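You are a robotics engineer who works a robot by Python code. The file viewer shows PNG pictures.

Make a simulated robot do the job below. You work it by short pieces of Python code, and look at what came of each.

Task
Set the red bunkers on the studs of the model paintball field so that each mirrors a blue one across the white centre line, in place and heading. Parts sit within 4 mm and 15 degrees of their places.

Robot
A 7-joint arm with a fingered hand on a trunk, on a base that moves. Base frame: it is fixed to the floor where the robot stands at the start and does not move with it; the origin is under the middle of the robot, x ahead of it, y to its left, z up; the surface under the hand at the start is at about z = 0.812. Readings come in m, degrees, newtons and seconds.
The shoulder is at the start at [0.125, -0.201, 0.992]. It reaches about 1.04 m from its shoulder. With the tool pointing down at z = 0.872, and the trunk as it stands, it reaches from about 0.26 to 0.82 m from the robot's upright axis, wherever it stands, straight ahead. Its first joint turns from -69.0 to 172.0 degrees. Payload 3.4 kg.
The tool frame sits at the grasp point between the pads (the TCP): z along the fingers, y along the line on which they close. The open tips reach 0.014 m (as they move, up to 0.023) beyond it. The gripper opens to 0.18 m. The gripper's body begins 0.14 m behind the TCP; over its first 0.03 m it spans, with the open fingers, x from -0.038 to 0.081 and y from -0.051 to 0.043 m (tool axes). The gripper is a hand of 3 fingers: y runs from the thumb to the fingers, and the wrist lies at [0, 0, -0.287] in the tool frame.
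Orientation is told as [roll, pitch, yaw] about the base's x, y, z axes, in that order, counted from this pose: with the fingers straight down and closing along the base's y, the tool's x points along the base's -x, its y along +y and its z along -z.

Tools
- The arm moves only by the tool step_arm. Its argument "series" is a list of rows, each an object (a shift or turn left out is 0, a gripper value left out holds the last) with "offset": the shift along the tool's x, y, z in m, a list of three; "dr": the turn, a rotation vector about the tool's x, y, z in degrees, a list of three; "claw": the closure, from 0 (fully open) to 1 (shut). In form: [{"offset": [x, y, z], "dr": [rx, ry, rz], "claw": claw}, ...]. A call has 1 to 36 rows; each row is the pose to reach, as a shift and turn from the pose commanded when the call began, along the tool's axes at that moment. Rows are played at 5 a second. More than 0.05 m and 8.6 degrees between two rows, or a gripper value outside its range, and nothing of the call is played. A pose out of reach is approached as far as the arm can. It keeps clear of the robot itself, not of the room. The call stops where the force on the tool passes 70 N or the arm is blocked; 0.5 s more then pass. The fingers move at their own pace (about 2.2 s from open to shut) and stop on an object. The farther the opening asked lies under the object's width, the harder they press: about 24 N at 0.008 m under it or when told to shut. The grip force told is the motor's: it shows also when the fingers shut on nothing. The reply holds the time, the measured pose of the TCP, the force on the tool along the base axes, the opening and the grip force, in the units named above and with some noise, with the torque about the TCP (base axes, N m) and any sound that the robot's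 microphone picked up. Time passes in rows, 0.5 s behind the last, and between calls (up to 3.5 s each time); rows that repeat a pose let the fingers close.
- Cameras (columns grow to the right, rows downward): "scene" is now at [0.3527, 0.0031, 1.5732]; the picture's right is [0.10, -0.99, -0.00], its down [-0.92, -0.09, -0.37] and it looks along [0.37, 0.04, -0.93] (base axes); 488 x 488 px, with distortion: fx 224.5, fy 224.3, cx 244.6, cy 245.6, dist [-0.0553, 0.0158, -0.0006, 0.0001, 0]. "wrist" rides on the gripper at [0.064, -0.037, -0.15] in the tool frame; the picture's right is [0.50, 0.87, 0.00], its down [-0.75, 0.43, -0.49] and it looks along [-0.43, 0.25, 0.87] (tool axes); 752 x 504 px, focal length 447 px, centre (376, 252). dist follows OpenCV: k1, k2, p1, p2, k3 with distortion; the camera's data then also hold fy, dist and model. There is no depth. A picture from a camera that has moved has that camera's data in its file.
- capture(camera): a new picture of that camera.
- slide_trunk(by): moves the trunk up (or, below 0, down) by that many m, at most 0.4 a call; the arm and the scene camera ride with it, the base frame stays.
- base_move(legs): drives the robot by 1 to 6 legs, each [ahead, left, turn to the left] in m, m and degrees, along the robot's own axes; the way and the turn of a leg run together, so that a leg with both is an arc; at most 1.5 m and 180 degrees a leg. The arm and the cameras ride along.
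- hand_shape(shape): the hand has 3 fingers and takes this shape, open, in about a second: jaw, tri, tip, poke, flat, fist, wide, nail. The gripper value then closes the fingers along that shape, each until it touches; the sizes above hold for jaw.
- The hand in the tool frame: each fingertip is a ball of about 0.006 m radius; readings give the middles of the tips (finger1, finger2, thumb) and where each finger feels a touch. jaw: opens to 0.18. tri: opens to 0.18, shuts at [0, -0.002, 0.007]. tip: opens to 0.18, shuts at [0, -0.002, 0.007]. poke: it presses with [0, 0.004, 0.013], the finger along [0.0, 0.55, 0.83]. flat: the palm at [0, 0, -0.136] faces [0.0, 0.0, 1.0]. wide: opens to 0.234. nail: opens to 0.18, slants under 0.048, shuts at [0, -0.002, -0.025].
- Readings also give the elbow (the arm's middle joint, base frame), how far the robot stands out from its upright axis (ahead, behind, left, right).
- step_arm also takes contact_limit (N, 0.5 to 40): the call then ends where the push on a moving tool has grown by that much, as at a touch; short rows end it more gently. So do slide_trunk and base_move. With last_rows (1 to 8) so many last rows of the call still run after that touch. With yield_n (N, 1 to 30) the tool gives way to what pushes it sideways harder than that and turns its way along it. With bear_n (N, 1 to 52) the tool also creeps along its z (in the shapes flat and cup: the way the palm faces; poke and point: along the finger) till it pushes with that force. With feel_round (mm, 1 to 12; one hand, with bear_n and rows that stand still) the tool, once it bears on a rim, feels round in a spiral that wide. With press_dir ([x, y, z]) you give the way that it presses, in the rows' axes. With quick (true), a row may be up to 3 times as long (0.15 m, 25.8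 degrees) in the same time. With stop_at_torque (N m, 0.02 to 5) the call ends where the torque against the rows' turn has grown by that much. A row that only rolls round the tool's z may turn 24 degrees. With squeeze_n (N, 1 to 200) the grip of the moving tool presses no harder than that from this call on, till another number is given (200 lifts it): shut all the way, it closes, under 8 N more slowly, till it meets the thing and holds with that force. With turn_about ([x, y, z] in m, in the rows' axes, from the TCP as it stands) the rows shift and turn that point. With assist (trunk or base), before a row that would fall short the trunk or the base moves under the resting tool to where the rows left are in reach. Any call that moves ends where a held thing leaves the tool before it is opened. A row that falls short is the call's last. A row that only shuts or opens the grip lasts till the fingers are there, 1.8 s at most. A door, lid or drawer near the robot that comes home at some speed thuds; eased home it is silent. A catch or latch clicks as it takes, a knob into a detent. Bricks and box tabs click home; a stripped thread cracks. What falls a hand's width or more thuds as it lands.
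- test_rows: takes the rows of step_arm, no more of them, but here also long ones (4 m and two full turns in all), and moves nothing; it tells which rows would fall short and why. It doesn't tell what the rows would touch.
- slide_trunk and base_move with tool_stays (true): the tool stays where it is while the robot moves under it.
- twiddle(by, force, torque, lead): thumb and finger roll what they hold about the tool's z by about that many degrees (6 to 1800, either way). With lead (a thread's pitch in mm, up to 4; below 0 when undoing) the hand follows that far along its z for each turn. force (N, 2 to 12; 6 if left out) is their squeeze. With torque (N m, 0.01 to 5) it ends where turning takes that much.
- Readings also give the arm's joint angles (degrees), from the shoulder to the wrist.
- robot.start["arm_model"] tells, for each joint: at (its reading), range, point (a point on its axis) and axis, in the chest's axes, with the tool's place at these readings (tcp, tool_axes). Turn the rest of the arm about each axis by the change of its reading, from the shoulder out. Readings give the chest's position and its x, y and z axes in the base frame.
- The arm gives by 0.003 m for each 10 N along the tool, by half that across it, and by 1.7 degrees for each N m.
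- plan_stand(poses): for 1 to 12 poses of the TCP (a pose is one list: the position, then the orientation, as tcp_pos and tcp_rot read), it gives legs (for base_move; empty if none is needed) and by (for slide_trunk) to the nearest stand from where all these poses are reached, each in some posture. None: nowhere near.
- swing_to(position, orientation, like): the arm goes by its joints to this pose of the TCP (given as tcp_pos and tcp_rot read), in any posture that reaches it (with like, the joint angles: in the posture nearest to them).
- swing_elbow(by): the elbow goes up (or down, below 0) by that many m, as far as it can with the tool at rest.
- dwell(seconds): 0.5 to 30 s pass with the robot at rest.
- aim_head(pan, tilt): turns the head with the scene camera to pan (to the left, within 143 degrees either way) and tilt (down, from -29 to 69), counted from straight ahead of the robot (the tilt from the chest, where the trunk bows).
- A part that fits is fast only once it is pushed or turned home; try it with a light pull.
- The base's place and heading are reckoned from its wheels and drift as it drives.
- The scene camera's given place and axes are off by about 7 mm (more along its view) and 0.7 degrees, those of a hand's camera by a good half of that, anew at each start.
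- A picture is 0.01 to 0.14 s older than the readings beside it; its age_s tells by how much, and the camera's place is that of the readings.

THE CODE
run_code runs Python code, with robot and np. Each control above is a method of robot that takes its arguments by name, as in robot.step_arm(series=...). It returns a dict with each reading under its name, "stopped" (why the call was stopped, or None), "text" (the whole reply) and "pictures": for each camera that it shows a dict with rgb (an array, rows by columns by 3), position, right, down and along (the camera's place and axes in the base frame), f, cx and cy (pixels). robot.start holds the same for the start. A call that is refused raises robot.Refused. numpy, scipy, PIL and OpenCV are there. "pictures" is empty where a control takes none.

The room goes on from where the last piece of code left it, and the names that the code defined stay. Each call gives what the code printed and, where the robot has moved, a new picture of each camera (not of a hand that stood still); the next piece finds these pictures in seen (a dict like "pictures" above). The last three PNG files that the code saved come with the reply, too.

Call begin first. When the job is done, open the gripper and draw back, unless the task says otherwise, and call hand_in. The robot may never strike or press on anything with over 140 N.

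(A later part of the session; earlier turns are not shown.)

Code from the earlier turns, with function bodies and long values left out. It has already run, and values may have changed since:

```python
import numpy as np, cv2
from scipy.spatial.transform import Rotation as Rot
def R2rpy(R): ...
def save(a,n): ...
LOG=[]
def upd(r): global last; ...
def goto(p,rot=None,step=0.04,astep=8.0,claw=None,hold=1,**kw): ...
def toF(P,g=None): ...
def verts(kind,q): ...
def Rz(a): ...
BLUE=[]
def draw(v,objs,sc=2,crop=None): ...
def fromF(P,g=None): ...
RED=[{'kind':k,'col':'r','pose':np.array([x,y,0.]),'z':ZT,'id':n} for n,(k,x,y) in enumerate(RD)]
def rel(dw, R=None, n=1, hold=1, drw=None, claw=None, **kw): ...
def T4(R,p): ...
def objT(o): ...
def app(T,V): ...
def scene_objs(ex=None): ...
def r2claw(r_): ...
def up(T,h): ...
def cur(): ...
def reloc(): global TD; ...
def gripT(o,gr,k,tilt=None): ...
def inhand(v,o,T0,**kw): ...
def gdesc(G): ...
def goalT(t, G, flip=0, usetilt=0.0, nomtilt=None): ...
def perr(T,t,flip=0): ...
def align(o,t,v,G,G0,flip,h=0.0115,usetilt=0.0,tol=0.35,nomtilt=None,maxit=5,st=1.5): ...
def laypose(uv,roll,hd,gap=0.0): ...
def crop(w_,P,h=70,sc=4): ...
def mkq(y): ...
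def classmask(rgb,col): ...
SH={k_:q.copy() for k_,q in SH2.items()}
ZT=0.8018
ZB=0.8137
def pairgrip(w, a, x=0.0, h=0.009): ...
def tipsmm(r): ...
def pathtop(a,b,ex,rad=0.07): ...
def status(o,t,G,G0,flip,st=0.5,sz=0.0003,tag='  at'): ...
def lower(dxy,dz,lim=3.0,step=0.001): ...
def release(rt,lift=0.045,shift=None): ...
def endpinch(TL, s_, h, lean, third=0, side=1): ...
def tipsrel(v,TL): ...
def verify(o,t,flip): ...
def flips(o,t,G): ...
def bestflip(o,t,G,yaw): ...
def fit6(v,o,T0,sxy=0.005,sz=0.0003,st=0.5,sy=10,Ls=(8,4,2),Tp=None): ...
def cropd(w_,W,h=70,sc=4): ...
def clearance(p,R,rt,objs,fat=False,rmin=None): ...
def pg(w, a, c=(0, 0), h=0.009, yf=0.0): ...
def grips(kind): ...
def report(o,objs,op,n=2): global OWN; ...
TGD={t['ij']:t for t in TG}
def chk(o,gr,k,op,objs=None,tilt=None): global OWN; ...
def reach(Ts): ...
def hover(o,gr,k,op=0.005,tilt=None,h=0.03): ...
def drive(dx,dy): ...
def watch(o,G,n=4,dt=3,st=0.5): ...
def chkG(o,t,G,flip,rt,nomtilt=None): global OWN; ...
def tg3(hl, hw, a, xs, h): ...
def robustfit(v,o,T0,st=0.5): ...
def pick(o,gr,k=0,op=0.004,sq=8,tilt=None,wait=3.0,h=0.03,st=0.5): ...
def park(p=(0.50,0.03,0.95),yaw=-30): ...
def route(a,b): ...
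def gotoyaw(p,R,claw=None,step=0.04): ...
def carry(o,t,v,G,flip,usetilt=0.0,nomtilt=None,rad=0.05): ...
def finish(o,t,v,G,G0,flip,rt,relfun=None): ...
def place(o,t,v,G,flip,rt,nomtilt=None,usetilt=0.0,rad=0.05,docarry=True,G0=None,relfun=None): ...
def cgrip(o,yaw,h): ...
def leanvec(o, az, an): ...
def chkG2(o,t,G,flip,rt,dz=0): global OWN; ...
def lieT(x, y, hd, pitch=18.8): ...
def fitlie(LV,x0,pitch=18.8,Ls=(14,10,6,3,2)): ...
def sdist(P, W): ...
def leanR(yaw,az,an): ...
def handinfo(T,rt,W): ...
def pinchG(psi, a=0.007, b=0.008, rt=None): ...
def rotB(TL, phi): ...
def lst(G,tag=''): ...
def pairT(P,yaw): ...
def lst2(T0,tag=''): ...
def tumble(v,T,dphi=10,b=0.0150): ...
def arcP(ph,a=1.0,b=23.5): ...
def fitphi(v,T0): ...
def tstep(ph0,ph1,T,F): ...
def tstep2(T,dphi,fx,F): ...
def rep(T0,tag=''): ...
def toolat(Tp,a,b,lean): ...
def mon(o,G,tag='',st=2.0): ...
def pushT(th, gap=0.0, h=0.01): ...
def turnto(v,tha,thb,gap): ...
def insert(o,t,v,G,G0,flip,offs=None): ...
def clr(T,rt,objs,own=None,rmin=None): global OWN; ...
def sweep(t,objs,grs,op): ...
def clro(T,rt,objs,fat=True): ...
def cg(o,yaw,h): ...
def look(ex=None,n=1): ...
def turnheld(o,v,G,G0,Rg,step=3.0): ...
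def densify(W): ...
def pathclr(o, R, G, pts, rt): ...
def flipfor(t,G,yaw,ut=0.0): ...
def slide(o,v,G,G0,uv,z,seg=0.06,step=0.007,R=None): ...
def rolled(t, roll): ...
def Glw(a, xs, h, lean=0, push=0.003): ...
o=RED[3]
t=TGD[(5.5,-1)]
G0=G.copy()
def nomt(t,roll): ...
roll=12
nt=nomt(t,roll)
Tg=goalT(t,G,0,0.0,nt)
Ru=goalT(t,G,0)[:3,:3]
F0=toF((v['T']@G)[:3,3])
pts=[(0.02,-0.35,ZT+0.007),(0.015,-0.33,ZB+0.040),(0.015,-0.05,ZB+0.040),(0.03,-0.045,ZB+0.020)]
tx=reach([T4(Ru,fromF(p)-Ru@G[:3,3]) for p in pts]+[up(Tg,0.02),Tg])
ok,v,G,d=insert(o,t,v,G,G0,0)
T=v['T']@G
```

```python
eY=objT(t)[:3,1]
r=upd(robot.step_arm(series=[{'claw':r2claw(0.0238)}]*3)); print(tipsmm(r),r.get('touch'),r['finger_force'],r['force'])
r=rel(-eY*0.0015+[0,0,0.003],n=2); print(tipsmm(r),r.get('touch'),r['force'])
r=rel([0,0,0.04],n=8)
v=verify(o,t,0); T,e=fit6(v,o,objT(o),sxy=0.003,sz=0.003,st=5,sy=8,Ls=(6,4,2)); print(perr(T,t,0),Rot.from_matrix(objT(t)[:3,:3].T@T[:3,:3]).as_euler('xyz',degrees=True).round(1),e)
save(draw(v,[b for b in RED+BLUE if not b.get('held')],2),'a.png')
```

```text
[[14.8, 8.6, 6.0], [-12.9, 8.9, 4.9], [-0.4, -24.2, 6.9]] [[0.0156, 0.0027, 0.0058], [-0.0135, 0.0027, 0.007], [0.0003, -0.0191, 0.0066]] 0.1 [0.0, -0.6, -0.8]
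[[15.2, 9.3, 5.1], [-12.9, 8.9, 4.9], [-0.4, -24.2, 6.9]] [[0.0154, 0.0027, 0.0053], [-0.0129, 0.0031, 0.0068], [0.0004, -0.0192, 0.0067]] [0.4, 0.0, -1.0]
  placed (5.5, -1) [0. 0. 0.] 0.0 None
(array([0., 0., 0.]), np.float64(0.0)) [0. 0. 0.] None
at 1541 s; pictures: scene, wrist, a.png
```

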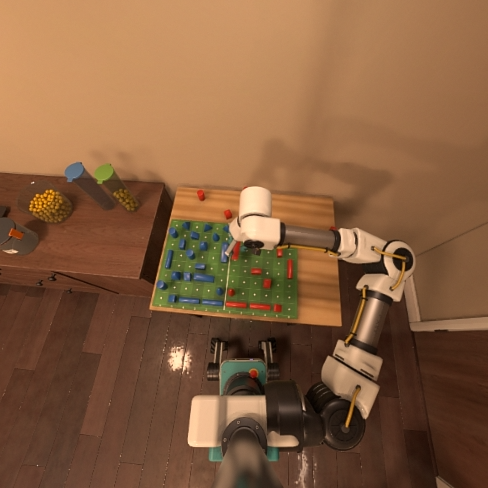

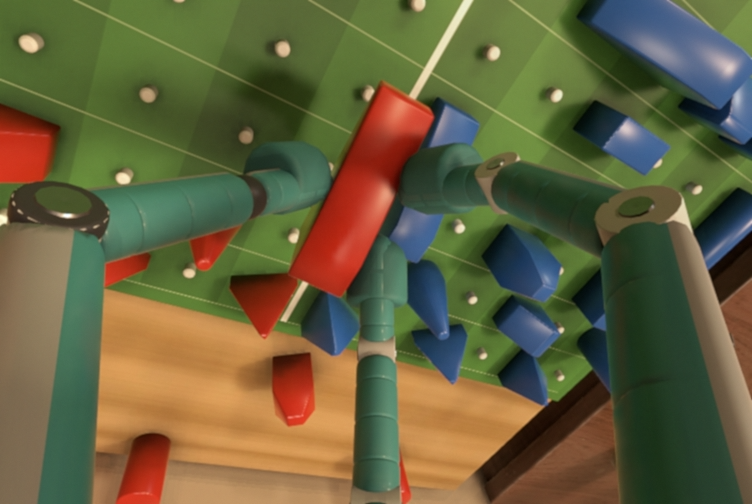

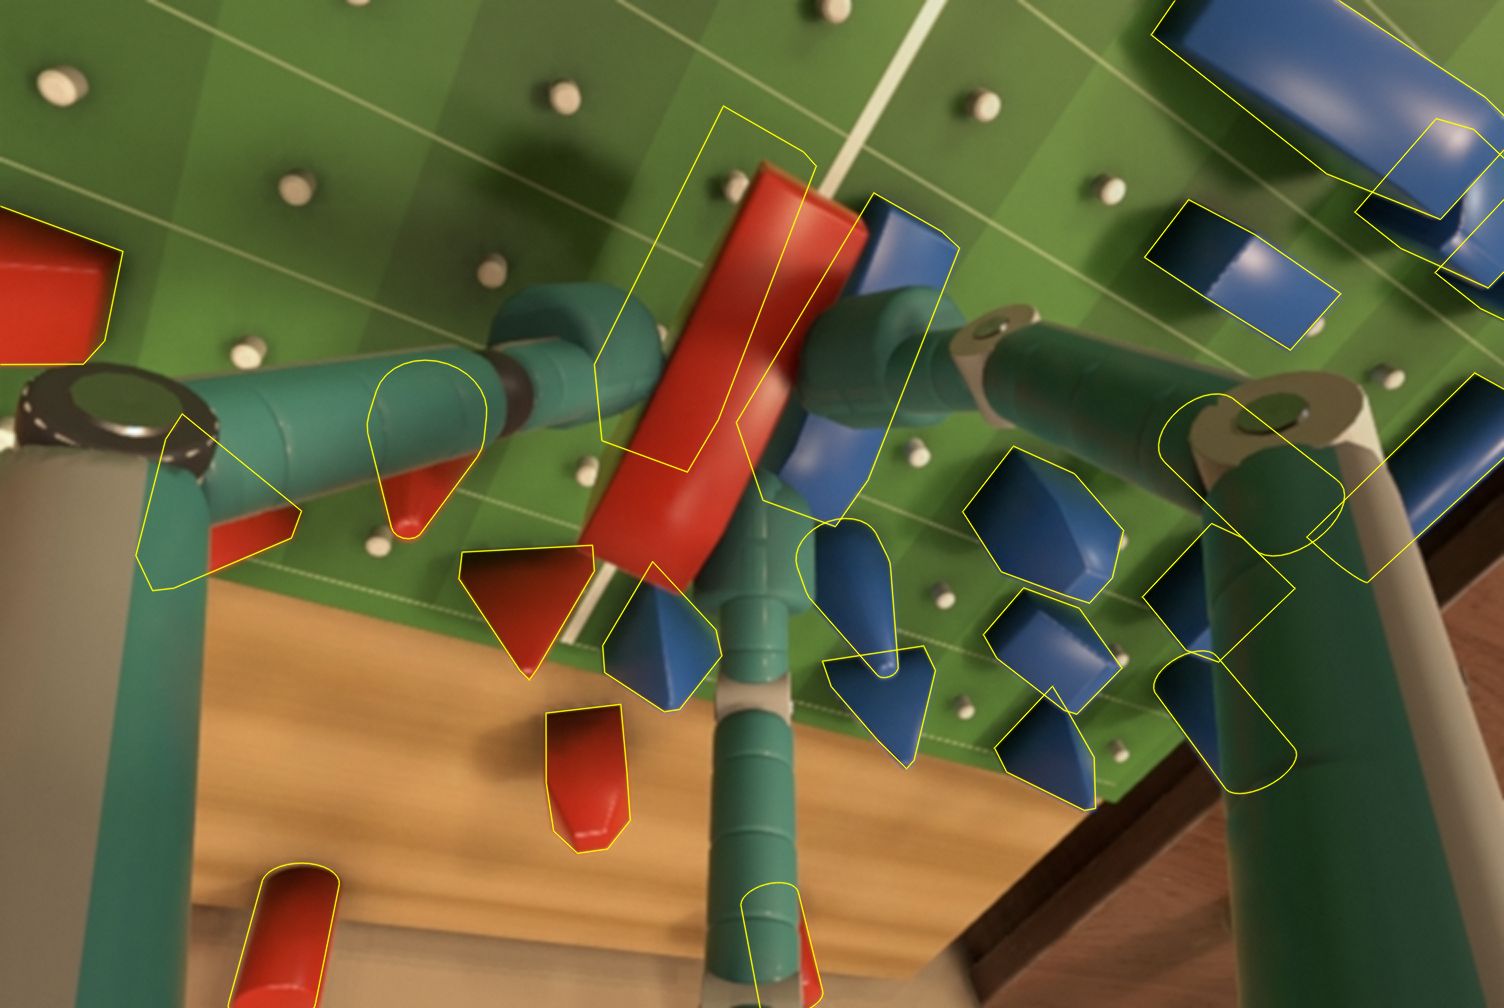

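```python
r=upd(robot.step_arm(series=[{'claw':1.0}]*4,squeeze_n=7)); print(tipsmm(r),r['finger_force'],r.get('touch'))
o['held']=True; o.pop('tg'); t['done']=False
v=look(o); T,G,e=inhand(v,o,v['T']@G,sxy=0.003,sz=0.001,st=3,Ls=(10,6,4,2)); print(gdesc(G),e,perr(T,t,0),Rot.from_matrix(objT(t)[:3,:3].T@T[:3,:3]).as_euler('xyz',degrees=True).round(1))
save(cropd(v,app(T,verts('lw',SH['lw'])),70,4),'a.png')
for q in LOG:
    pass
print([(round(q['time']),round(q['finger_gap']*1000,1),tipsmm(q)) for q in LOG[-14:-6]])
```

```text
[[9.6, 7.1, 4.8], [-7.7, 8.8, 5.4], [-0.4, -23.1, 8.0]] 7.3 [[0.0102, 0.0035, 0.0048], [-0.0088, 0.0026, 0.0061], [-0.0003, -0.0187, 0.007]]
[ -5.4  -7.7 -27.1] tilt 2.4 hd 1.8 (173, 273, 0.06, 0.21) (array([-0.87345636,  0.08547475, 45.93436277]), np.float64(1.8171056785045039)) [14.4  0.8  1.8]
[(1531, 25.9, [[10.7, 6.3, 5.7], [-9.5, 7.1, 5.7], [-0.1, -23.3, 7.0]]), (1532, 25.9, [[10.7, 6.3, 5.7], [-9.5, 7.1, 5.7], [-0.1, -23.3, 7.0]]), (1532, 25.9, [[10.7, 6.3, 5.7], [-9.5, 7.1, 5.7], [-0.1, -23.3, 7.0]]), (1533, 25.9, [[10.7, 6.3, 5.7], [-9.5, 7.1, 5.7], [-0.1, -23.3, 7.0]]), (1533, 25.9, [[10.7, 6.3, 5.7], [-9.5, 7.1, 5.7], [-0.1, -23.3, 7.0]]), (1534, 25.9, [[10.7, 6.3, 5.7], [-9.5, 7.1, 5.7], [-0.1, -23.3, 7.0]]), (1535, 26.5, [[10.7, 6.3, 5.7], [-9.5, 7.1, 5.7], [-0.1, -23.3, 7.0]]), (1536, 26.5, [[10.7, 6.3, 5.7], [-9.5, 7.1, 5.7], [-0.1, -23.3, 7.0]])]
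at 1543 s; pictures: scene, wrist, a.png
```

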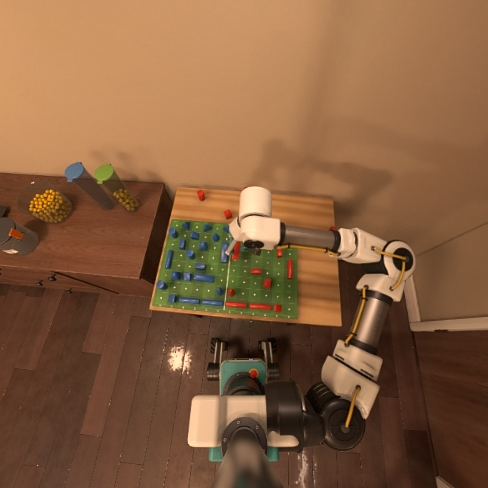

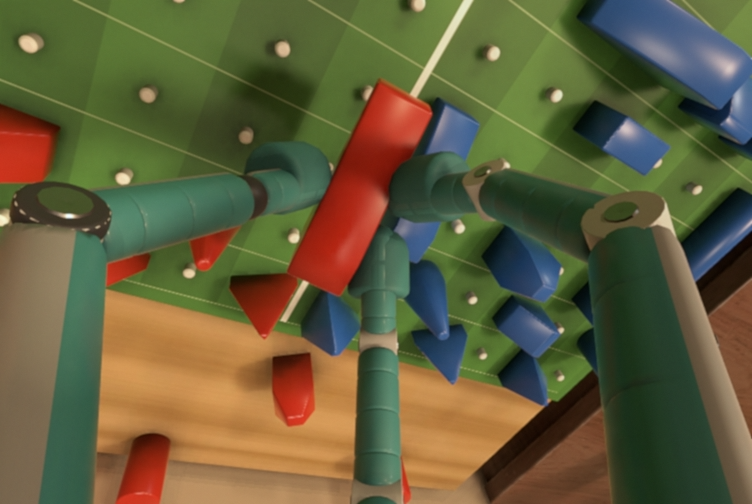

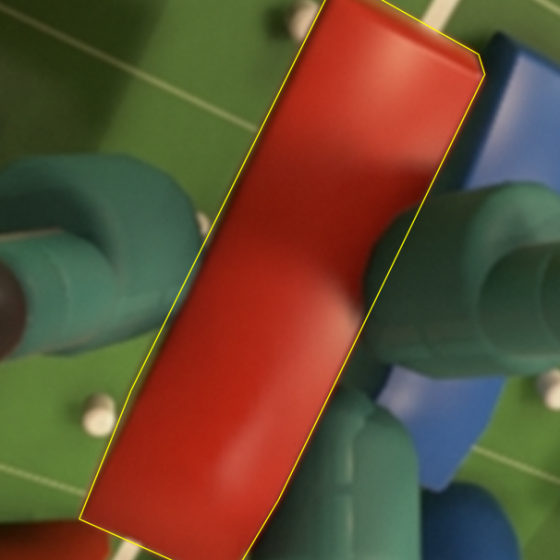

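```python
G0=G.copy(); GF=G.copy()
Tg=goalT(t,G,0,0.0,nt)
for sh in (0,0.0015,0.0025):
    T_=up(Tg,0.0033); T_[:3,3]-=eY*sh; print(sh,[clro(T_,rt,scene_objs(o))[0] for rt in (0.0265,0.028)])
v,G,T=align(o,t,v,G,G0,0,h=0.0125,st=0.5,tol=0.8,maxit=4,nomtilt=nt)
d,a=perr(T,t,0); r=lower(-d[:2]/1000*0.7,d[2]/1000-0.0095,lim=2); v,G,T,d,a=status(o,t,G,G0,0)
ok,v,G,d=insert(o,t,v,G,G0,0); print(ok,d,v['r'].get('touch'),tipsmm(v['r']),v['r']['finger_gap'])
T=v['T']@G; print(Rot.from_matrix(objT(t)[:3,:3].T@T[:3,:3]).as_euler('xyz',degrees=True).round(1))
```

```text
0 [(1.5, 'blw'), (0.9, 'blw')]
0.0015 [(3.0, 'blw'), (2.4, 'blw')]
0.0025 [(3.9, 'blw'), (3.4, 'blw')]
  align [-0.53 -0.92 12.35] 0.2 | [ -6.   -8.2 -27. ] tilt 2.8 hd 1.8 (189, 275, 0.21, 0.1) studs 9 6.7
  align [ 0.12  0.2  12.53] 0.8 | [ -5.9  -8.1 -27. ] tilt 3.0 hd 1.9 (197, 275, 0.24, 0.01) studs 9 6.6
  align [ 0.12 -0.3  13.03] 1.1 | [ -5.8  -8.  -27. ] tilt 3.0 hd 2.7 (193, 275, 0.28, 0.08) studs 9 7.3
  align [ 0.05  0.06 12.45] 0.7 | [ -5.8  -8.  -27. ] tilt 3.1 hd 2.8 (208, 275, 0.22, 0.05) studs 9 6.8
  lower: None [0.2, -0.3, -0.5] []
  at [0.2  0.18 8.78] 0.5 | [ -5.8  -8.  -27. ] tilt 3.0 hd 2.6 (212, 275, 0.28, 0.22) F [-0.02, 0.44, -0.23] 7.1
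  lower: None [0.4, 1.3, -1.0] []
  at [-0.4  -0.    3.29] 0.8 | [ -5.8  -8.1 -27. ] tilt 2.7 hd 2.9 (219, 275, 0.18, 0.23) F [0.02, 1.3, 0.64] 7.3
True [-4.01519197e-01 -1.48478776e-03  3.28679399e+00] [[0.0119, 0.0027, 0.0052], [-0.0089, 0.0038, 0.0051], [-0.0008, -0.0203, 0.0068]] [[11.1, 5.7, 4.9], [-8.6, 7.2, 4.8], [-0.2, -22.3, 7.3]] 0.0286
[14.5  1.3  0.8]
at 1553 s; pictures: scene, wrist
```

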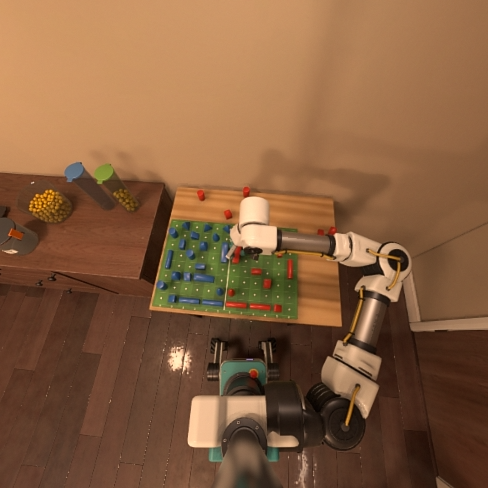

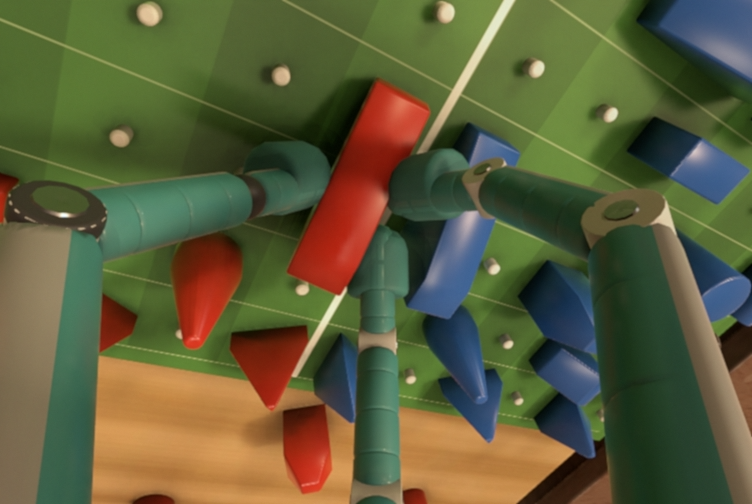

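```python
r=rel(-eY*0.001,claw=r2claw(0.0272),hold=3); print(tipsmm(r),r.get('touch'),r['finger_force'],r['force'])
v=look(o); T,e=fit6(v,o,v['T']@G,sxy=0.003,sz=0.002,st=8,sy=3,Ls=(14,10,6,4,2)); print(perr(T,t,0),Rot.from_matrix(objT(t)[:3,:3].T@T[:3,:3]).as_euler('xyz',degrees=True).round(1),e,v['r'].get('touch'))
print((app(np.linalg.inv(T)@v['T'],v['tips'])*1000).round(1))
save(cropd(v,app(T,verts('lw',SH['lw'])),70,4),'a.png')
```

```text
[[23.4, 12.9, 6.3], [-23.0, 13.9, 6.9], [0.6, -27.6, 6.8]] None 0.2 [0.1, 0.6, 0.4]
(array([ 0.09813374, -0.41449082,  1.64940697]), np.float64(-1.043536038816427)) [ 3.8  0.  -1. ] (190, 272, 0.13, -0.06) None
[[-17.8  18.5  24.8]
 [ 28.9  17.7  24.4]
 [  4.3 -22.9  18.7]]
at 1555 s; pictures: scene, wrist, a.png
```

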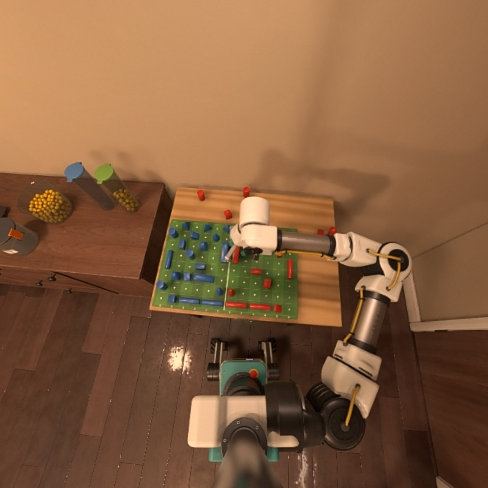

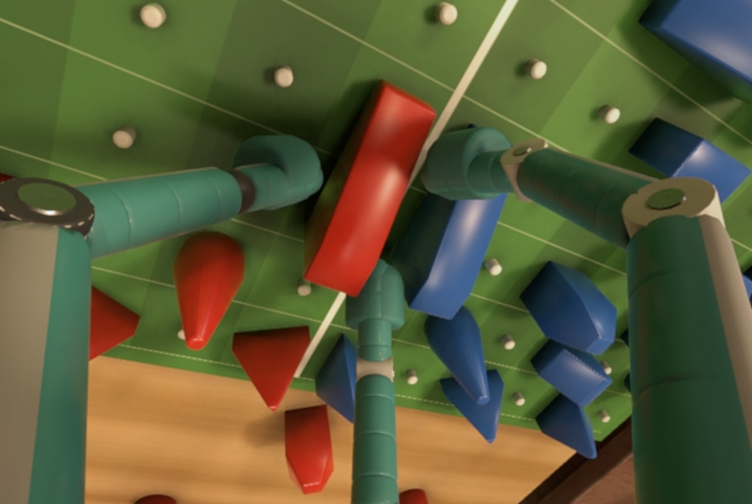

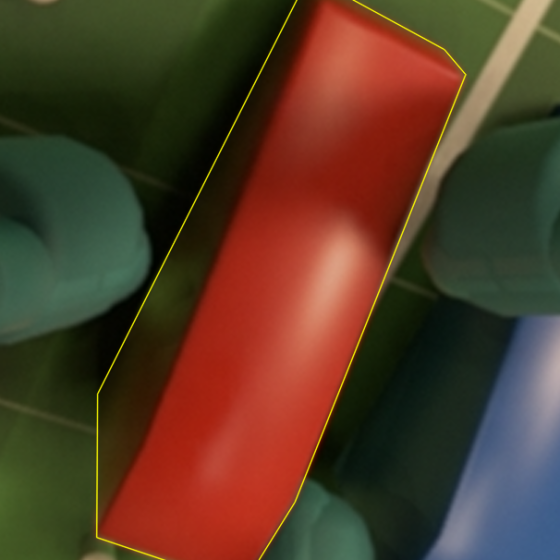

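```python
r=rel([0,0,0.02],n=8); print(r.get('touch'),r['force']); r=rel([0,0,0.03],n=5)
v=verify(o,t,0); T,e=fit6(v,o,objT(o),sxy=0.003,sz=0.003,st=5,sy=8,Ls=(6,4,2)); print(perr(T,t,0),Rot.from_matrix(objT(t)[:3,:3].T@T[:3,:3]).as_euler('xyz',degrees=True).round(1),e)
save(draw(v,[b for b in RED+BLUE if not b.get('held')],2),'a.png')
```

```text
None [0.5, -0.1, -0.3]
  placed (5.5, -1) [0.33 0.01 0.  ] -1.3 (170, 218, 0.1, 0.05)
(array([ 0.19346629, -0.48886333, -0.27370353]), np.float64(-1.7091104296185335)) [-1.6  0.7 -1.7] (149, 219, 0.1, 0.01)
at 1559 s; pictures: scene, wrist, a.png
```

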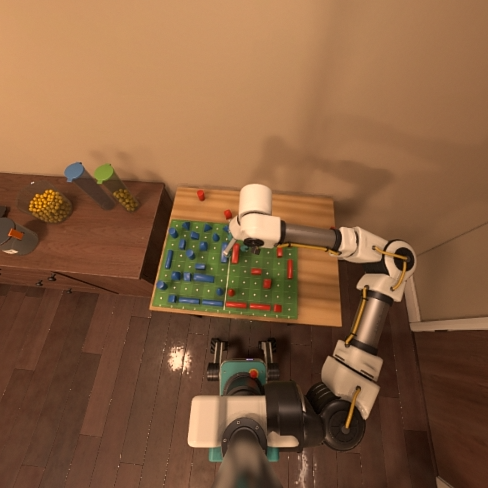

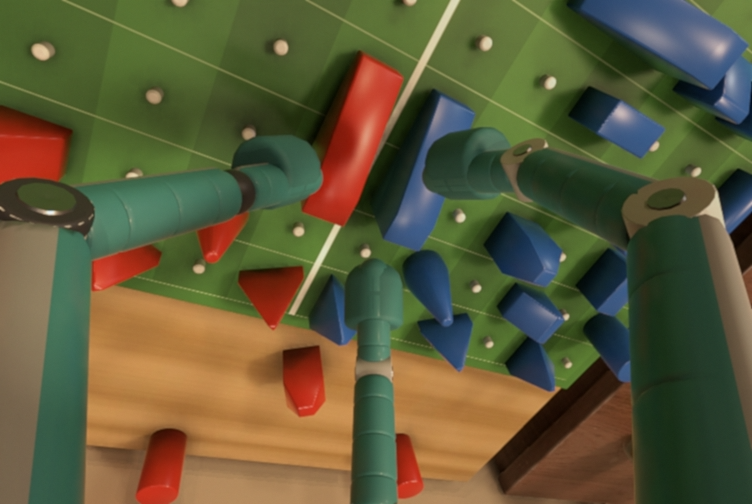

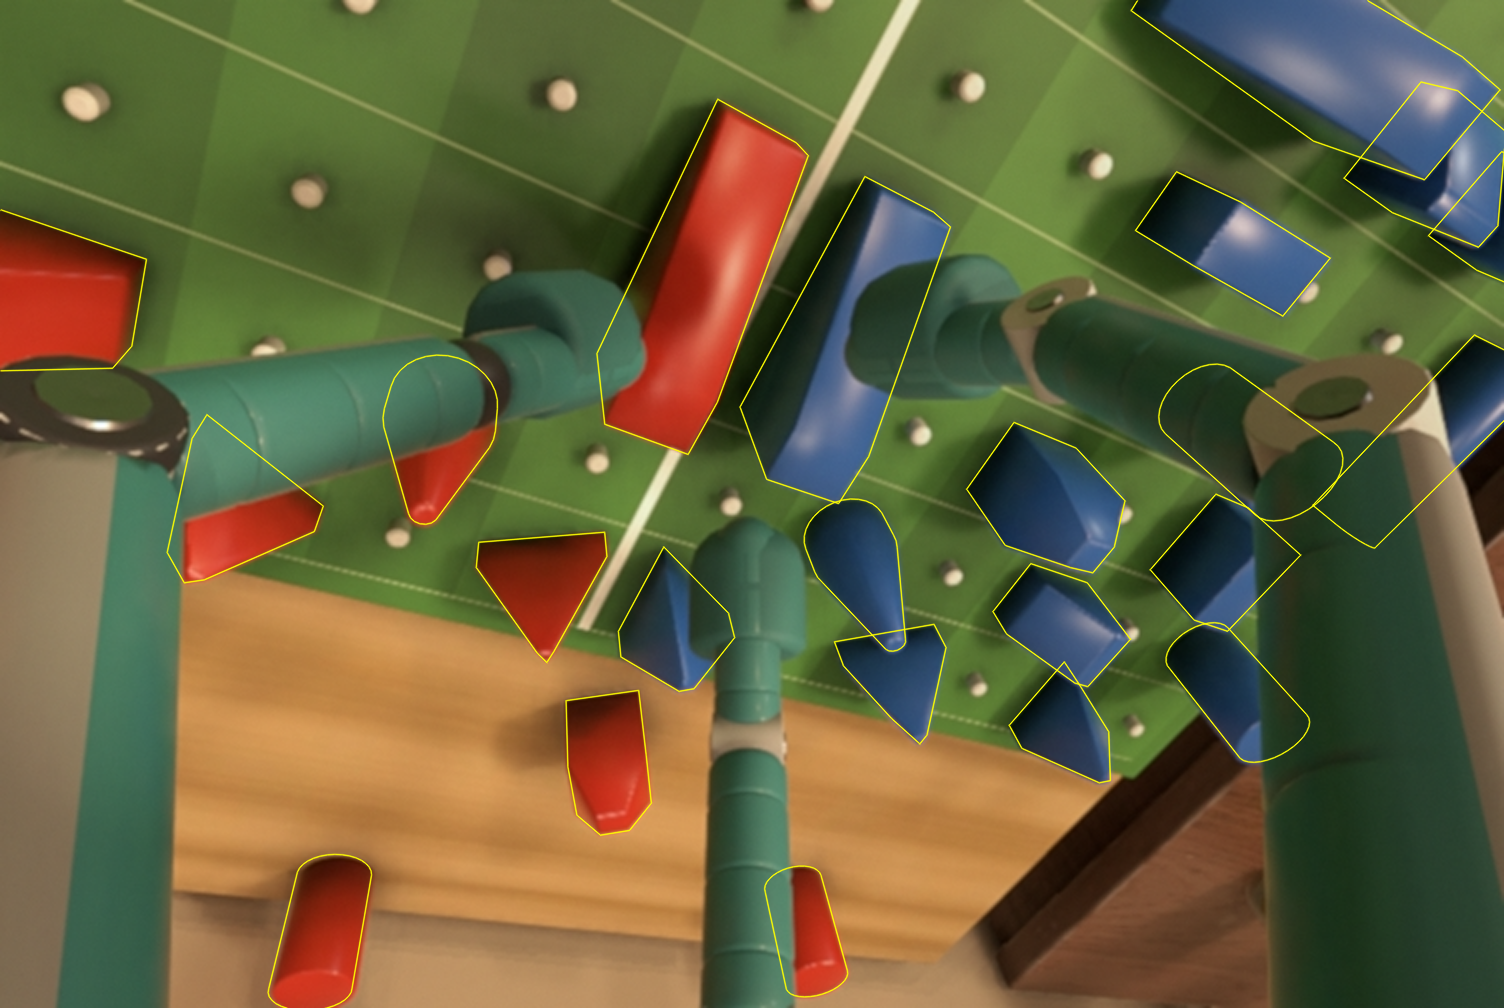

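```python
o=RED[4]; t=TGD[(3,-2.5)]; gr=pg(0.0107,90,(0.012,0),h=0.0265,yf=-0.002)
T=gripT(o,gr,0); print(R2rpy(T[:3,:3]).round(),clr(T,gr[2]+0.003,scene_objs(o),None,0.008))
r=goto(cur()[0]+[0,-0.03,0.03],[0,0,-10])
v,G,ok=pick(o,gr,0,op=0.003,sq=7); G0=G.copy()
v,GF,e=mon(o,G0,st=2.0); FF=v['r']['finger_force']
roll=11; nt=nomt(t,roll); Tg=goalT(t,G,0,0.0,nt); Ru=goalT(t,G,0)[:3,:3]; print(R2rpy(Tg[:3,:3]).round(1),[clro(up(Tg,dz),rt,scene_objs(o)) for dz in (0.0028,0.009) for rt in (0.025,0.0295)])
```

```text
[  0.   0. -14.] (23.0, 'rtem5', 148)
  part 4 moved [-0.36  0.73] -0.4 (104, 161, 0.06, 0.01) studs 1 lm 4 dp [-0.4  0.  -1.2]
  part 4 moved [ 0.03 -0.83] 0.2 (135, 192, 0.07, 0.28) studs 1 lm 2 dp [-1.9 -0.3  0.6]
  off [-1.6  0.9 32.3] tips r [32.6 30.1 31.9]
  down: stop None off [-0.3 -1.6  1. ] None
  part 4 moved [-0.05 -0.04] 0.2 (153, 219, 0.12, 0.41) studs 1 lm 1 dp [-1.2  0.5  0.6]
  shut [[7.4, 4.7, 4.9], [-2.5, 5.2, 6.6], [0.1, -24.9, 7.2]] 7.2 [True, True, True]
  lower: stopped in row 5: the force on the tool changed by as much as was asked; the commanded pose now lies on the row's line, as far along as the tool got [0.2, 0.7, 1.9] []
  grip [  8.6 -11.1 -30.3] tilt 0.1 hd -175.6 (72, 224, 0.23, 0.37) [0.94, 0.24, 1.9] dp [-1.2 -0.1 -1.3]
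  hold [  8.3 -11.5 -30.3] tilt 1.3 hd -176.5 (60, 225, 0.29, 0.16) [[8.0, 4.4, 5.0], [-3.3, 5.5, 7.7], [0.1, -24.9, 7.2]] 6.9
  hold [  8.4 -12.  -30.3] tilt 1.7 hd -177.4 (63, 225, 0.3, 0.21) [[9.1, 3.4, 6.3], [-3.3, 5.5, 7.7], [0.1, -24.9, 7.2]] 6.5
  drift 0.54 NOT STEADY
 [  8.  -12.2 -29.4] tilt 2.4 hd -177.7 (55, 227, 0.18, 0.05) 6.8 tips [[15.8, -16.9, 23.1], [3.4, -18.5, 21.3], [8.0, 11.7, 22.8]] touch [[13.4, -14.1, 23.3], [3.6, -15.0, 22.4], [9.0, 8.1, 23.9]]
[-11.   -0.5  82.6] [[(6.9, 'rbrick'), (16.1, 'rsw')], [(3.2, 'rbrick'), (15.0, 'rcone')], [(9.2, 'rbrick'), (18.4, 'rsw')], [(6.0, 'rbrick'), (16.6, 'rcone')]]
at 1580 s; pictures: scene, wrist, a.png
```

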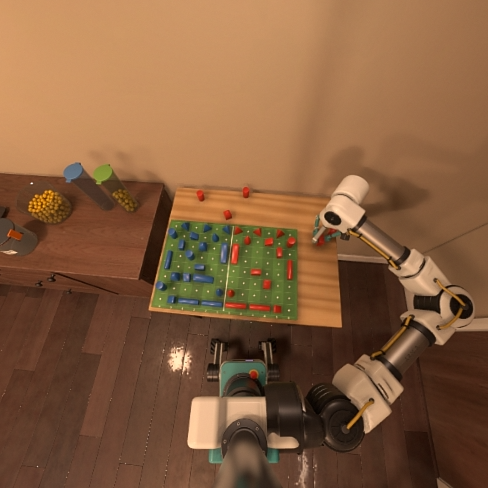

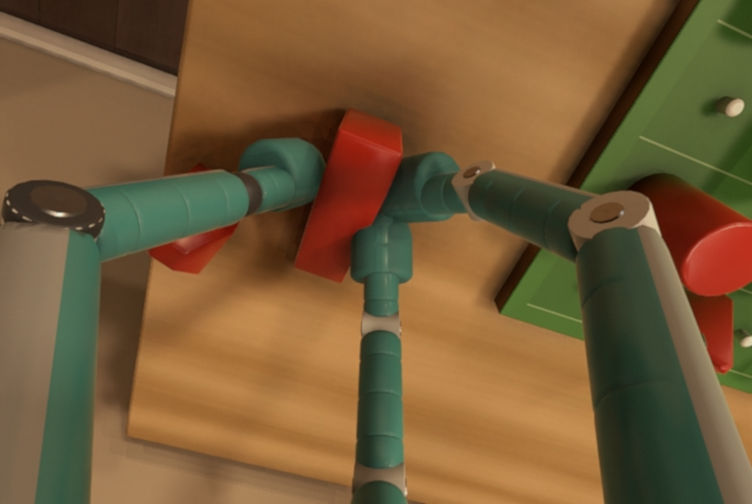

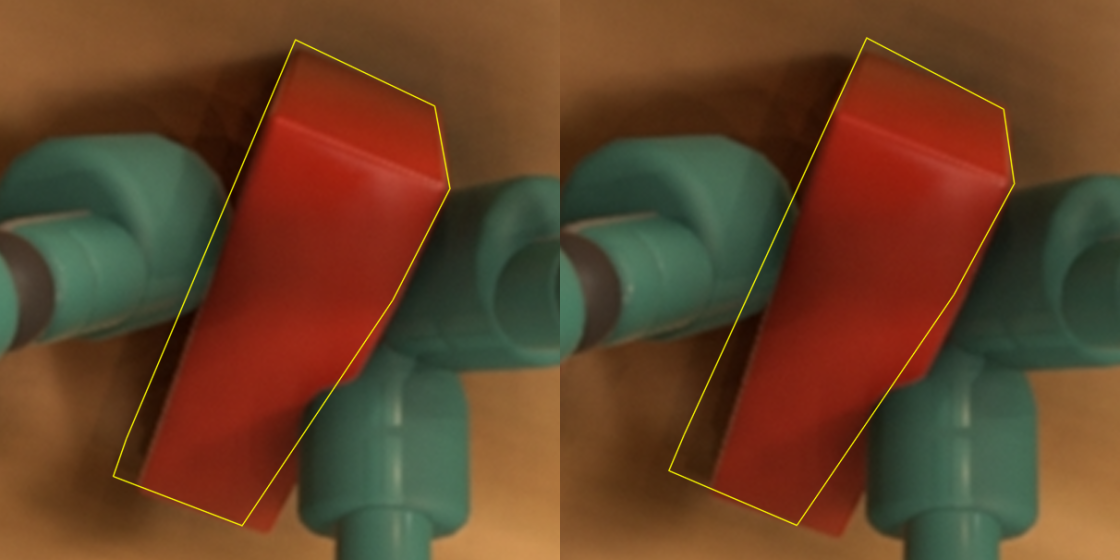

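```python
VL=verts('lw',SH['lw']); v=look(o,3); out=[]
for dh in (-10,-6,-3,0,3,6,10):
    Gs=G0.copy(); c=np.array([0.012,0,0.02]); Gs=Gs@T4(np.eye(3),c)@T4(Rz(np.radians(dh)),[0,0,0])@T4(np.eye(3),-c); Gs[1,3]+=0.001
    T,G1,e=inhand(v,o,v['T']@Gs,sxy=0.003,sz=0.0005,st=2,Ls=(6,4,2)); out.append((e[0]*(1-e[2]),T,G1)); print(dh,gdesc(G1),e,(app(np.linalg.inv(G1),v['tips'])*1000).round(1).tolist())
_,T,G1=max(out,key=lambda a:a[0]); w_=dict(v); w_['rgb']=(np.clip(v['rgb']/255.*1.3,0,1)**0.7*255).astype(np.uint8)
save(cropd(w_,app(T,VL),100,4),'a.png'); print(tipsmm(v['r']),v['r']['touch'])
```

```text
-10 [  7.5 -12.6 -30.1] tilt 2.2 hd 170.9 (24, 235, 0.49, 0.34) [[18.1, -13.6, 24.2], [6.2, -17.6, 22.4], [4.8, 12.9, 23.4]]
-6 [  8.3 -12.6 -30.2] tilt 2.3 hd -178.8 (42, 230, 0.29, 0.22) [[16.2, -16.9, 24.2], [3.8, -18.7, 22.3], [7.8, 11.6, 23.5]]
-3 [  8.3 -11.9 -30.2] tilt 2.7 hd -177.2 (45, 228, 0.5, 0.14) [[15.7, -16.7, 24.1], [3.3, -18.2, 22.2], [8.1, 12.0, 23.7]]
0 [  8.4 -11.8 -30.2] tilt 2.8 hd -177.4 (59, 226, 0.22, 0.07) [[15.9, -16.7, 24.0], [3.5, -18.2, 22.1], [8.2, 12.0, 23.7]]
3 [  8.6  -9.9 -30.2] tilt 2.4 hd -174.2 (66, 224, 0.21, -0.01) [[15.5, -15.8, 23.9], [3.0, -16.6, 22.1], [9.4, 13.3, 23.7]]
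6 [  8.5  -8.4 -30.2] tilt 2.5 hd -171.7 (94, 223, 0.06, 0.18) [[15.3, -15.2, 23.5], [2.8, -15.4, 21.9], [10.5, 14.1, 23.8]]
10 [  8.4  -8.4 -30.2] tilt 2.7 hd -171.7 (93, 223, 0.07, 0.21) [[15.0, -15.2, 23.6], [2.5, -15.4, 21.9], [10.3, 14.1, 23.8]]
[[9.1, 3.4, 6.3], [-3.3, 5.5, 7.7], [0.1, -24.9, 7.2]] [[0.0063, 0.0, 0.007], [-0.003, 0.0018, 0.0068], [0.0, -0.0217, 0.0068]]
at 1581 s; pictures: scene, wrist, a.png
```

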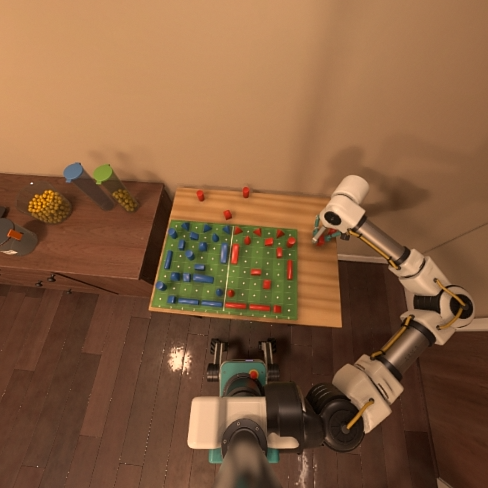

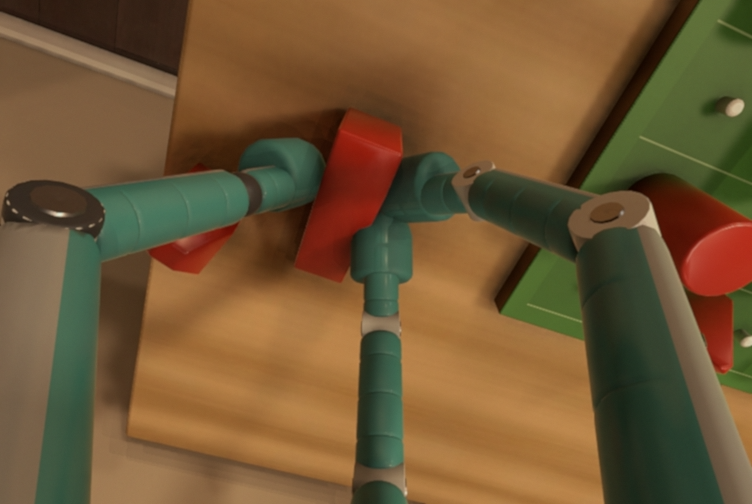

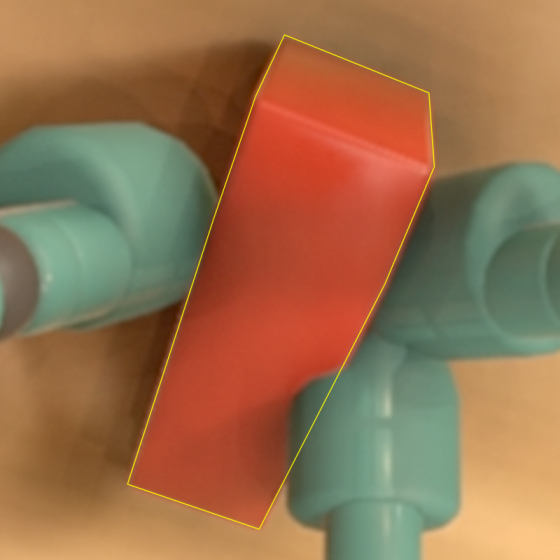

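```python
G0=G1.copy(); G=G1.copy()
v,Ga,e=mon(o,G0,st=1.5); upd(robot.dwell(seconds=5)); v,GF,e=mon(o,G0,st=1.5); FF=v['r']['finger_force']
print(Rot.from_matrix((v['T']@GF)[:3,:3]).as_euler('xyz',degrees=True).round(1))
assert np.linalg.norm(Ga[:3,3]-GF[:3,3])<0.0008
nt=(rolled(t,roll)@np.linalg.inv(G))[:3,2]; Tg=goalT(t,G,0,0.0,nt); Ru=goalT(t,G,0,1.0)[:3,:3]; print(R2rpy(Tg[:3,:3]).round(1),[clro(up(Tg,dz),rt,scene_objs(o)) for dz in (0.0028,0.009) for rt in (0.025,0.0295)])
F0=toF((v['T']@G)[:3,3])
print(pathclr(o,v['T'][:3,:3],G,[F0,(0.0,-0.345,ZT+0.007)],0.025))
pts=[(0.0,-0.345,ZT+0.007),(-0.03,-0.34,ZB+0.042),(-0.066,-0.084,ZB+0.042)]
print(pathclr(o,Ru,G,pts,0.025),pathclr(o,Tg[:3,:3],G,[pts[-1],(-0.064,-0.084,ZB+0.014)],0.025))
tx=reach([T4(Ru,fromF(p)-Ru@G[:3,3]) for p in pts]+[up(Tg,0.04),Tg]); print(tx)
```

```text
[  8.1  -8.4 -29.6] tilt 2.6 hd -171.7 (86, 224, 0.09, 0.18) 7.3 tips [[15.0, -15.2, 22.9], [2.4, -15.4, 21.3], [10.1, 14.1, 23.2]] touch [[12.7, -11.3, 23.0], [3.0, -12.5, 21.8], [10.5, 11.1, 23.1]]
 [  7.6  -8.5 -30. ] tilt 2.4 hd -171.4 (71, 224, 0.1, 0.14) 6.6 tips [[13.9, -15.9, 24.8], [3.2, -15.3, 22.1], [9.8, 14.1, 23.4]] touch [[13.5, -11.2, 24.5], [3.1, -11.3, 22.5], [9.7, 11.2, 23.7]]
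[ -2.2   1.  174.7]
[-13.4  -1.1  77. ] [[(6.2, 'rbrick'), (17.2, 'rcone')], [(2.7, 'rbrick'), (13.0, 'rcone')], [(8.5, 'rbrick'), (18.8, 'rcone')], [(6.2, 'rbrick'), (14.6, 'rcone')]]
[((23.2, 'rtem'), 150)]
[((67.5, 'rlog'), 301), ((12.7, 'part-rsw'), 331)] [((12.7, 'rbrick'), 387)]
would fall short: row 15 (row 15: joint 4 at its end (1 is at the shoulder); short by 0.04 m and 2.0 degrees; another posture of the arm reaches the last pose; with assist the robot looks for a place from which the rows are in reach)
at 1587 s; pictures: scene, wrist
```

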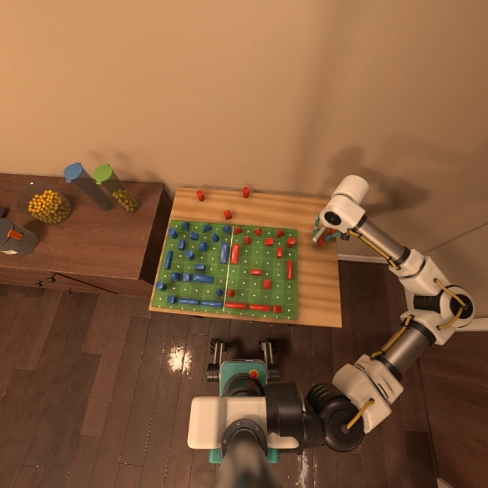

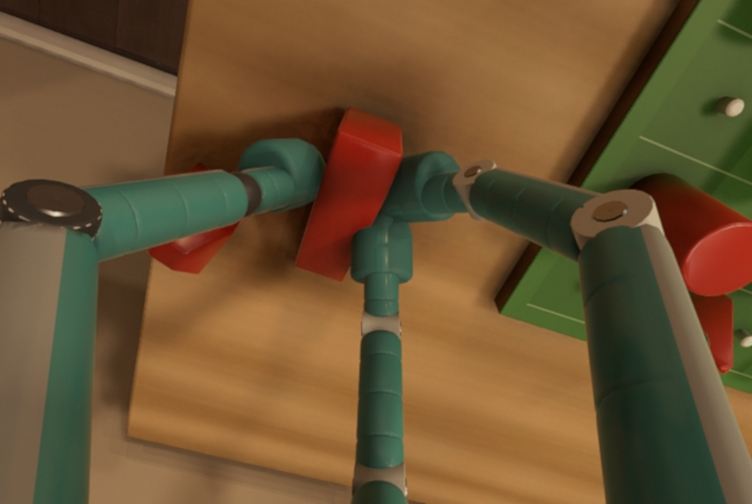

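```python
v,G=slide(o,v,G,G0,(0.03,-0.345),ZT+0.009,seg=0.07)
r=upd(robot.base_move(legs=[[-0.09,0,0]],tool_stays=True)); print(r['stopped'],r['robot x, y, heading'],r['tcp_pos'],r['tcp_rot'],r['joint angles'])
reloc(); v,G1,e=mon(o,G0,st=1.5); print(v['ns'],v['nl'],v['dp'][:3])
pts=[(0.02,-0.345,ZT+0.009),(-0.01,-0.34,ZB+0.042),(-0.066,-0.084,ZB+0.042)]
tx=reach([T4(Ru,fromF(p)-Ru@G[:3,3]) for p in pts]+[up(Tg,0.04),Tg]); print(tx)
```

```text
[  77. -345.    9.] [  7.2  -8.6 -29.1] tilt 2.3 hd -171.3 (84, 225, 0.15, 0.13) 7.1
   [  30. -346.   10.] [  7.2  -8.6 -29.1] tilt 2.2 hd -171.3 (112, 225, 0.23, 0.06) 6.8
None [-0.1135, 0.0777, 0.0] [0.4976, -0.2079, 0.84] [0.2, -0.4, -13.8] [113.0, 58.9, -84.5, 114.1, 97.6, -98.9, -20.2]
reloc 1 0.0 [ 0.4 -0.5 -0.  -0.1 -0.  -0.4] TD [1.3 1.7 0. ] 0.12
 [  8.   -8.8 -29.8] tilt 1.9 hd -171.8 (116, 224, 0.22, 0.09) 7.3 tips [[14.3, -15.9, 24.9], [2.4, -14.4, 22.8], [10.0, 14.1, 23.2]] touch [[12.9, -12.2, 24.8], [3.6, -10.5, 22.4], [11.2, 10.8, 23.5]]
3 4 [-0.00073392  0.00023896  0.00020709]
every row is in reach
at 1596 s; pictures: scene, wrist
```

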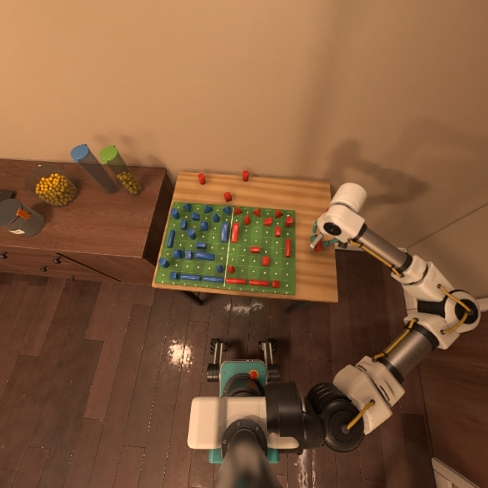

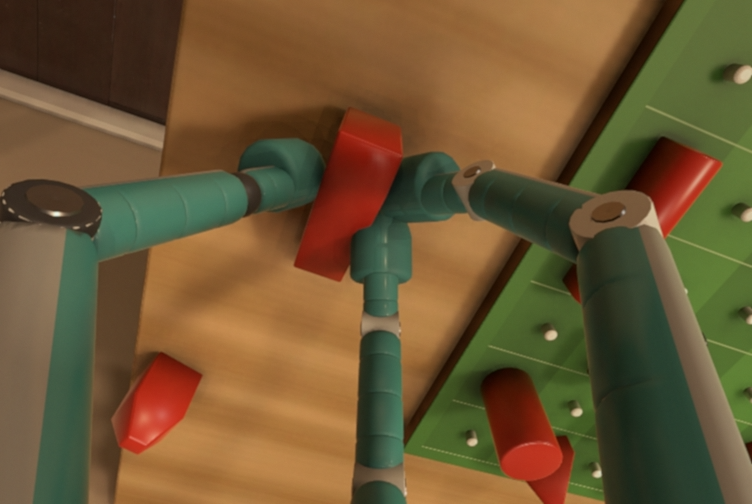

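```python
G0[:3,:3]=G1[:3,:3]; G0[:2,3]=G1[:2,3]; G0[2,3]=0.030; G=G0.copy(); GF=G1.copy()
nt=(rolled(t,roll)@np.linalg.inv(G))[:3,2]; Ru=goalT(t,G,0,1.0)[:3,:3]
v,G=turnheld(o,v,G,G0,Ru)
for p in pts[1:]: v,G=slide(o,v,G,G0,p[:2],p[2],seg=0.15,step=0.009)
print(v['ns'],v['nl'],v['dp'][:3])
v,G=turnheld(o,v,G,G0,goalT(t,G,0,0.0,nt)[:3,:3])
v,G,T=align(o,t,v,G,G0,0,h=0.0125,st=0.7,tol=0.8,maxit=4,nomtilt=nt)
print(Rot.from_matrix(objT(t)[:3,:3].T@T[:3,:3]).as_euler('xyz',degrees=True).round(1))
save(cropd(v,app(T,VL),70,4),'a.png')
```

```text
turned [-0. -0. 36.] [  8.2  -8.8 -30.1] tilt 1.8 hd -171.7 (118, 224, 0.13, -0.01) 6.6
   turned [-2.  1. 77.] [  7.9  -9.  -29.5] tilt 1.6 hd -171.6 (113, 225, 0.14, 0.01) 6.7
   [ -11. -340.   53.] [  8.4  -8.6 -29.6] tilt 2.3 hd -171.9 (112, 224, 0.09, 0.01) 7.1
   [ -41. -194.   55.] [  7.8  -9.  -29.1] tilt 1.9 hd -171.8 (107, 225, 0.09, 0.12) 7.0
   [-65. -83.  56.] [  8.3  -8.8 -30. ] tilt 2.1 hd -171.7 (113, 224, 0.09, 0.02) 6.8
15 12 [-5.88064957e-04  3.83266266e-04 -1.52405986e-05]
   turned [-12.  -1.  77.] [  8.1  -8.7 -29.9] tilt 2.3 hd -172.7 (112, 223, 0.1, 0.03) 7.1
  align [ 0.33 -0.15 12.69] 0.0 | [  8.1  -8.7 -30. ] tilt 2.2 hd -172.7 (115, 223, 0.08, 0.16) studs 13 7.0
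[10.9 -0.5  0. ]
at 1618 s; pictures: scene, wrist, a.png
```

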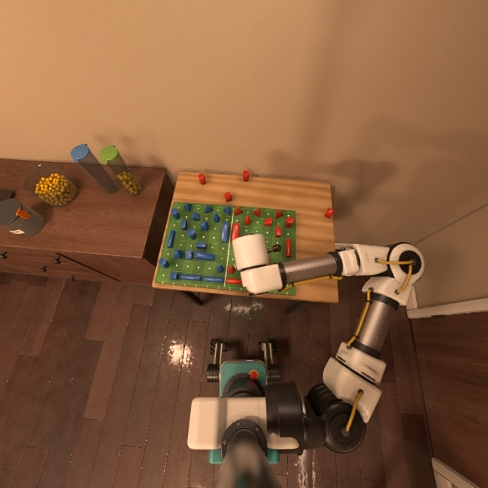

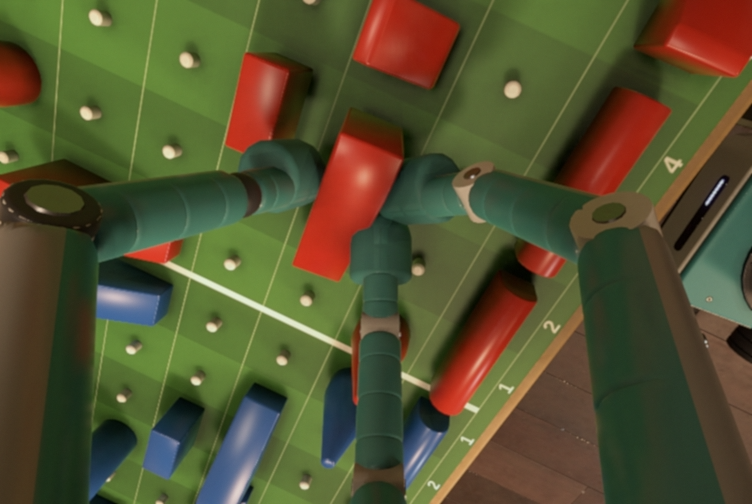

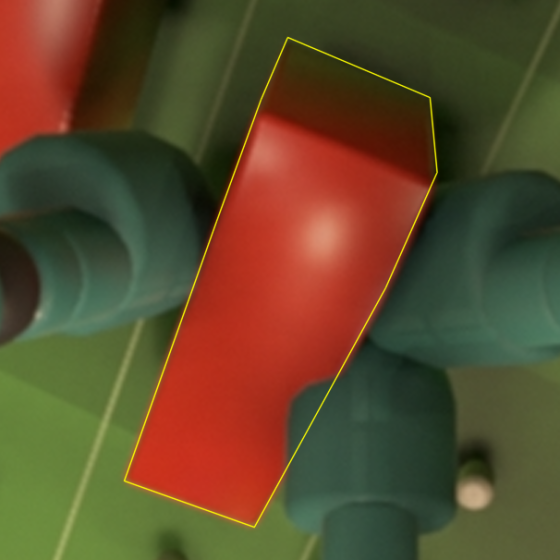

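```python
d,a=perr(T,t,0); r=lower(-d[:2]/1000*0.7,d[2]/1000-0.0095,lim=2); v,G,T,d,a=status(o,t,G,G0,0)
ok,v,G,d=insert(o,t,v,G,G0,0); print(ok,d,v['r'].get('touch'),tipsmm(v['r']),v['r']['finger_gap']); assert ok
print(clro(v['T'],0.0295,scene_objs(o)))
r=upd(robot.step_arm(series=[{'claw':r2claw(0.0295)}]*4)); print(tipsmm(r),r.get('touch'),r['finger_force'],r['force'])
v=look(o); T,e=fit6(v,o,v['T']@G,sxy=0.003,sz=0.002,st=8,sy=3,Ls=(14,10,6,4,2)); print(perr(T,t,0),Rot.from_matrix(objT(t)[:3,:3].T@T[:3,:3]).as_euler('xyz',degrees=True).round(1),e,v['r'].get('touch'))
save(cropd(v,app(T,VL),70,4),'a.png')
```

```text
lower: None [0.2, 1.0, 0.0] []
  at [ 0.5  -0.68  9.69] 0.2 | [  8.2  -8.8 -30. ] tilt 2.0 hd -172.5 (112, 224, 0.11, 0.23) F [-0.54, -0.12, -0.09] 7.1
  at [-0.23 -0.58  9.22] 0.2 | [  8.2  -8.8 -30. ] tilt 2.0 hd -172.5 (112, 224, 0.11, 0.22) F [-0.37, 0.27, -0.21] 7.1
  lower: None [-0.1, -0.2, 0.2] []
  at [-0.07 -0.11  3.45] -0.1 | [  8.2  -8.9 -30. ] tilt 1.9 hd -172.7 (112, 224, 0.11, 0.28) F [-0.34, -0.62, -0.01] 7.4
True [-0.06527285 -0.10976136  3.45425322] [[0.0067, 0.0, 0.0052], [-0.0029, 0.0015, 0.0068], [-0.0002, -0.0213, 0.0067]] [[7.8, 3.6, 5.1], [-3.3, 4.4, 6.7], [0.1, -24.9, 7.2]] 0.0236
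[(2.9, 'rbrick'), (12.9, 'rcone')]
[[24.9, 15.0, 6.7], [-25.2, 14.9, 7.7], [0.0, -29.5, 7.1]] [None, None, [0.0008, -0.0253, 0.0057]] 0.0 [0.9, -0.8, 0.4]
(array([-0.44984314, -0.91475734,  3.4738326 ]), np.float64(-0.07285610624467154)) [ 5.7 -1.2 -0.1] (148, 223, 0.08, 0.09) [None, None, [0.001, -0.0238, 0.0073]]
at 1625 s; pictures: scene, wrist, a.png
```

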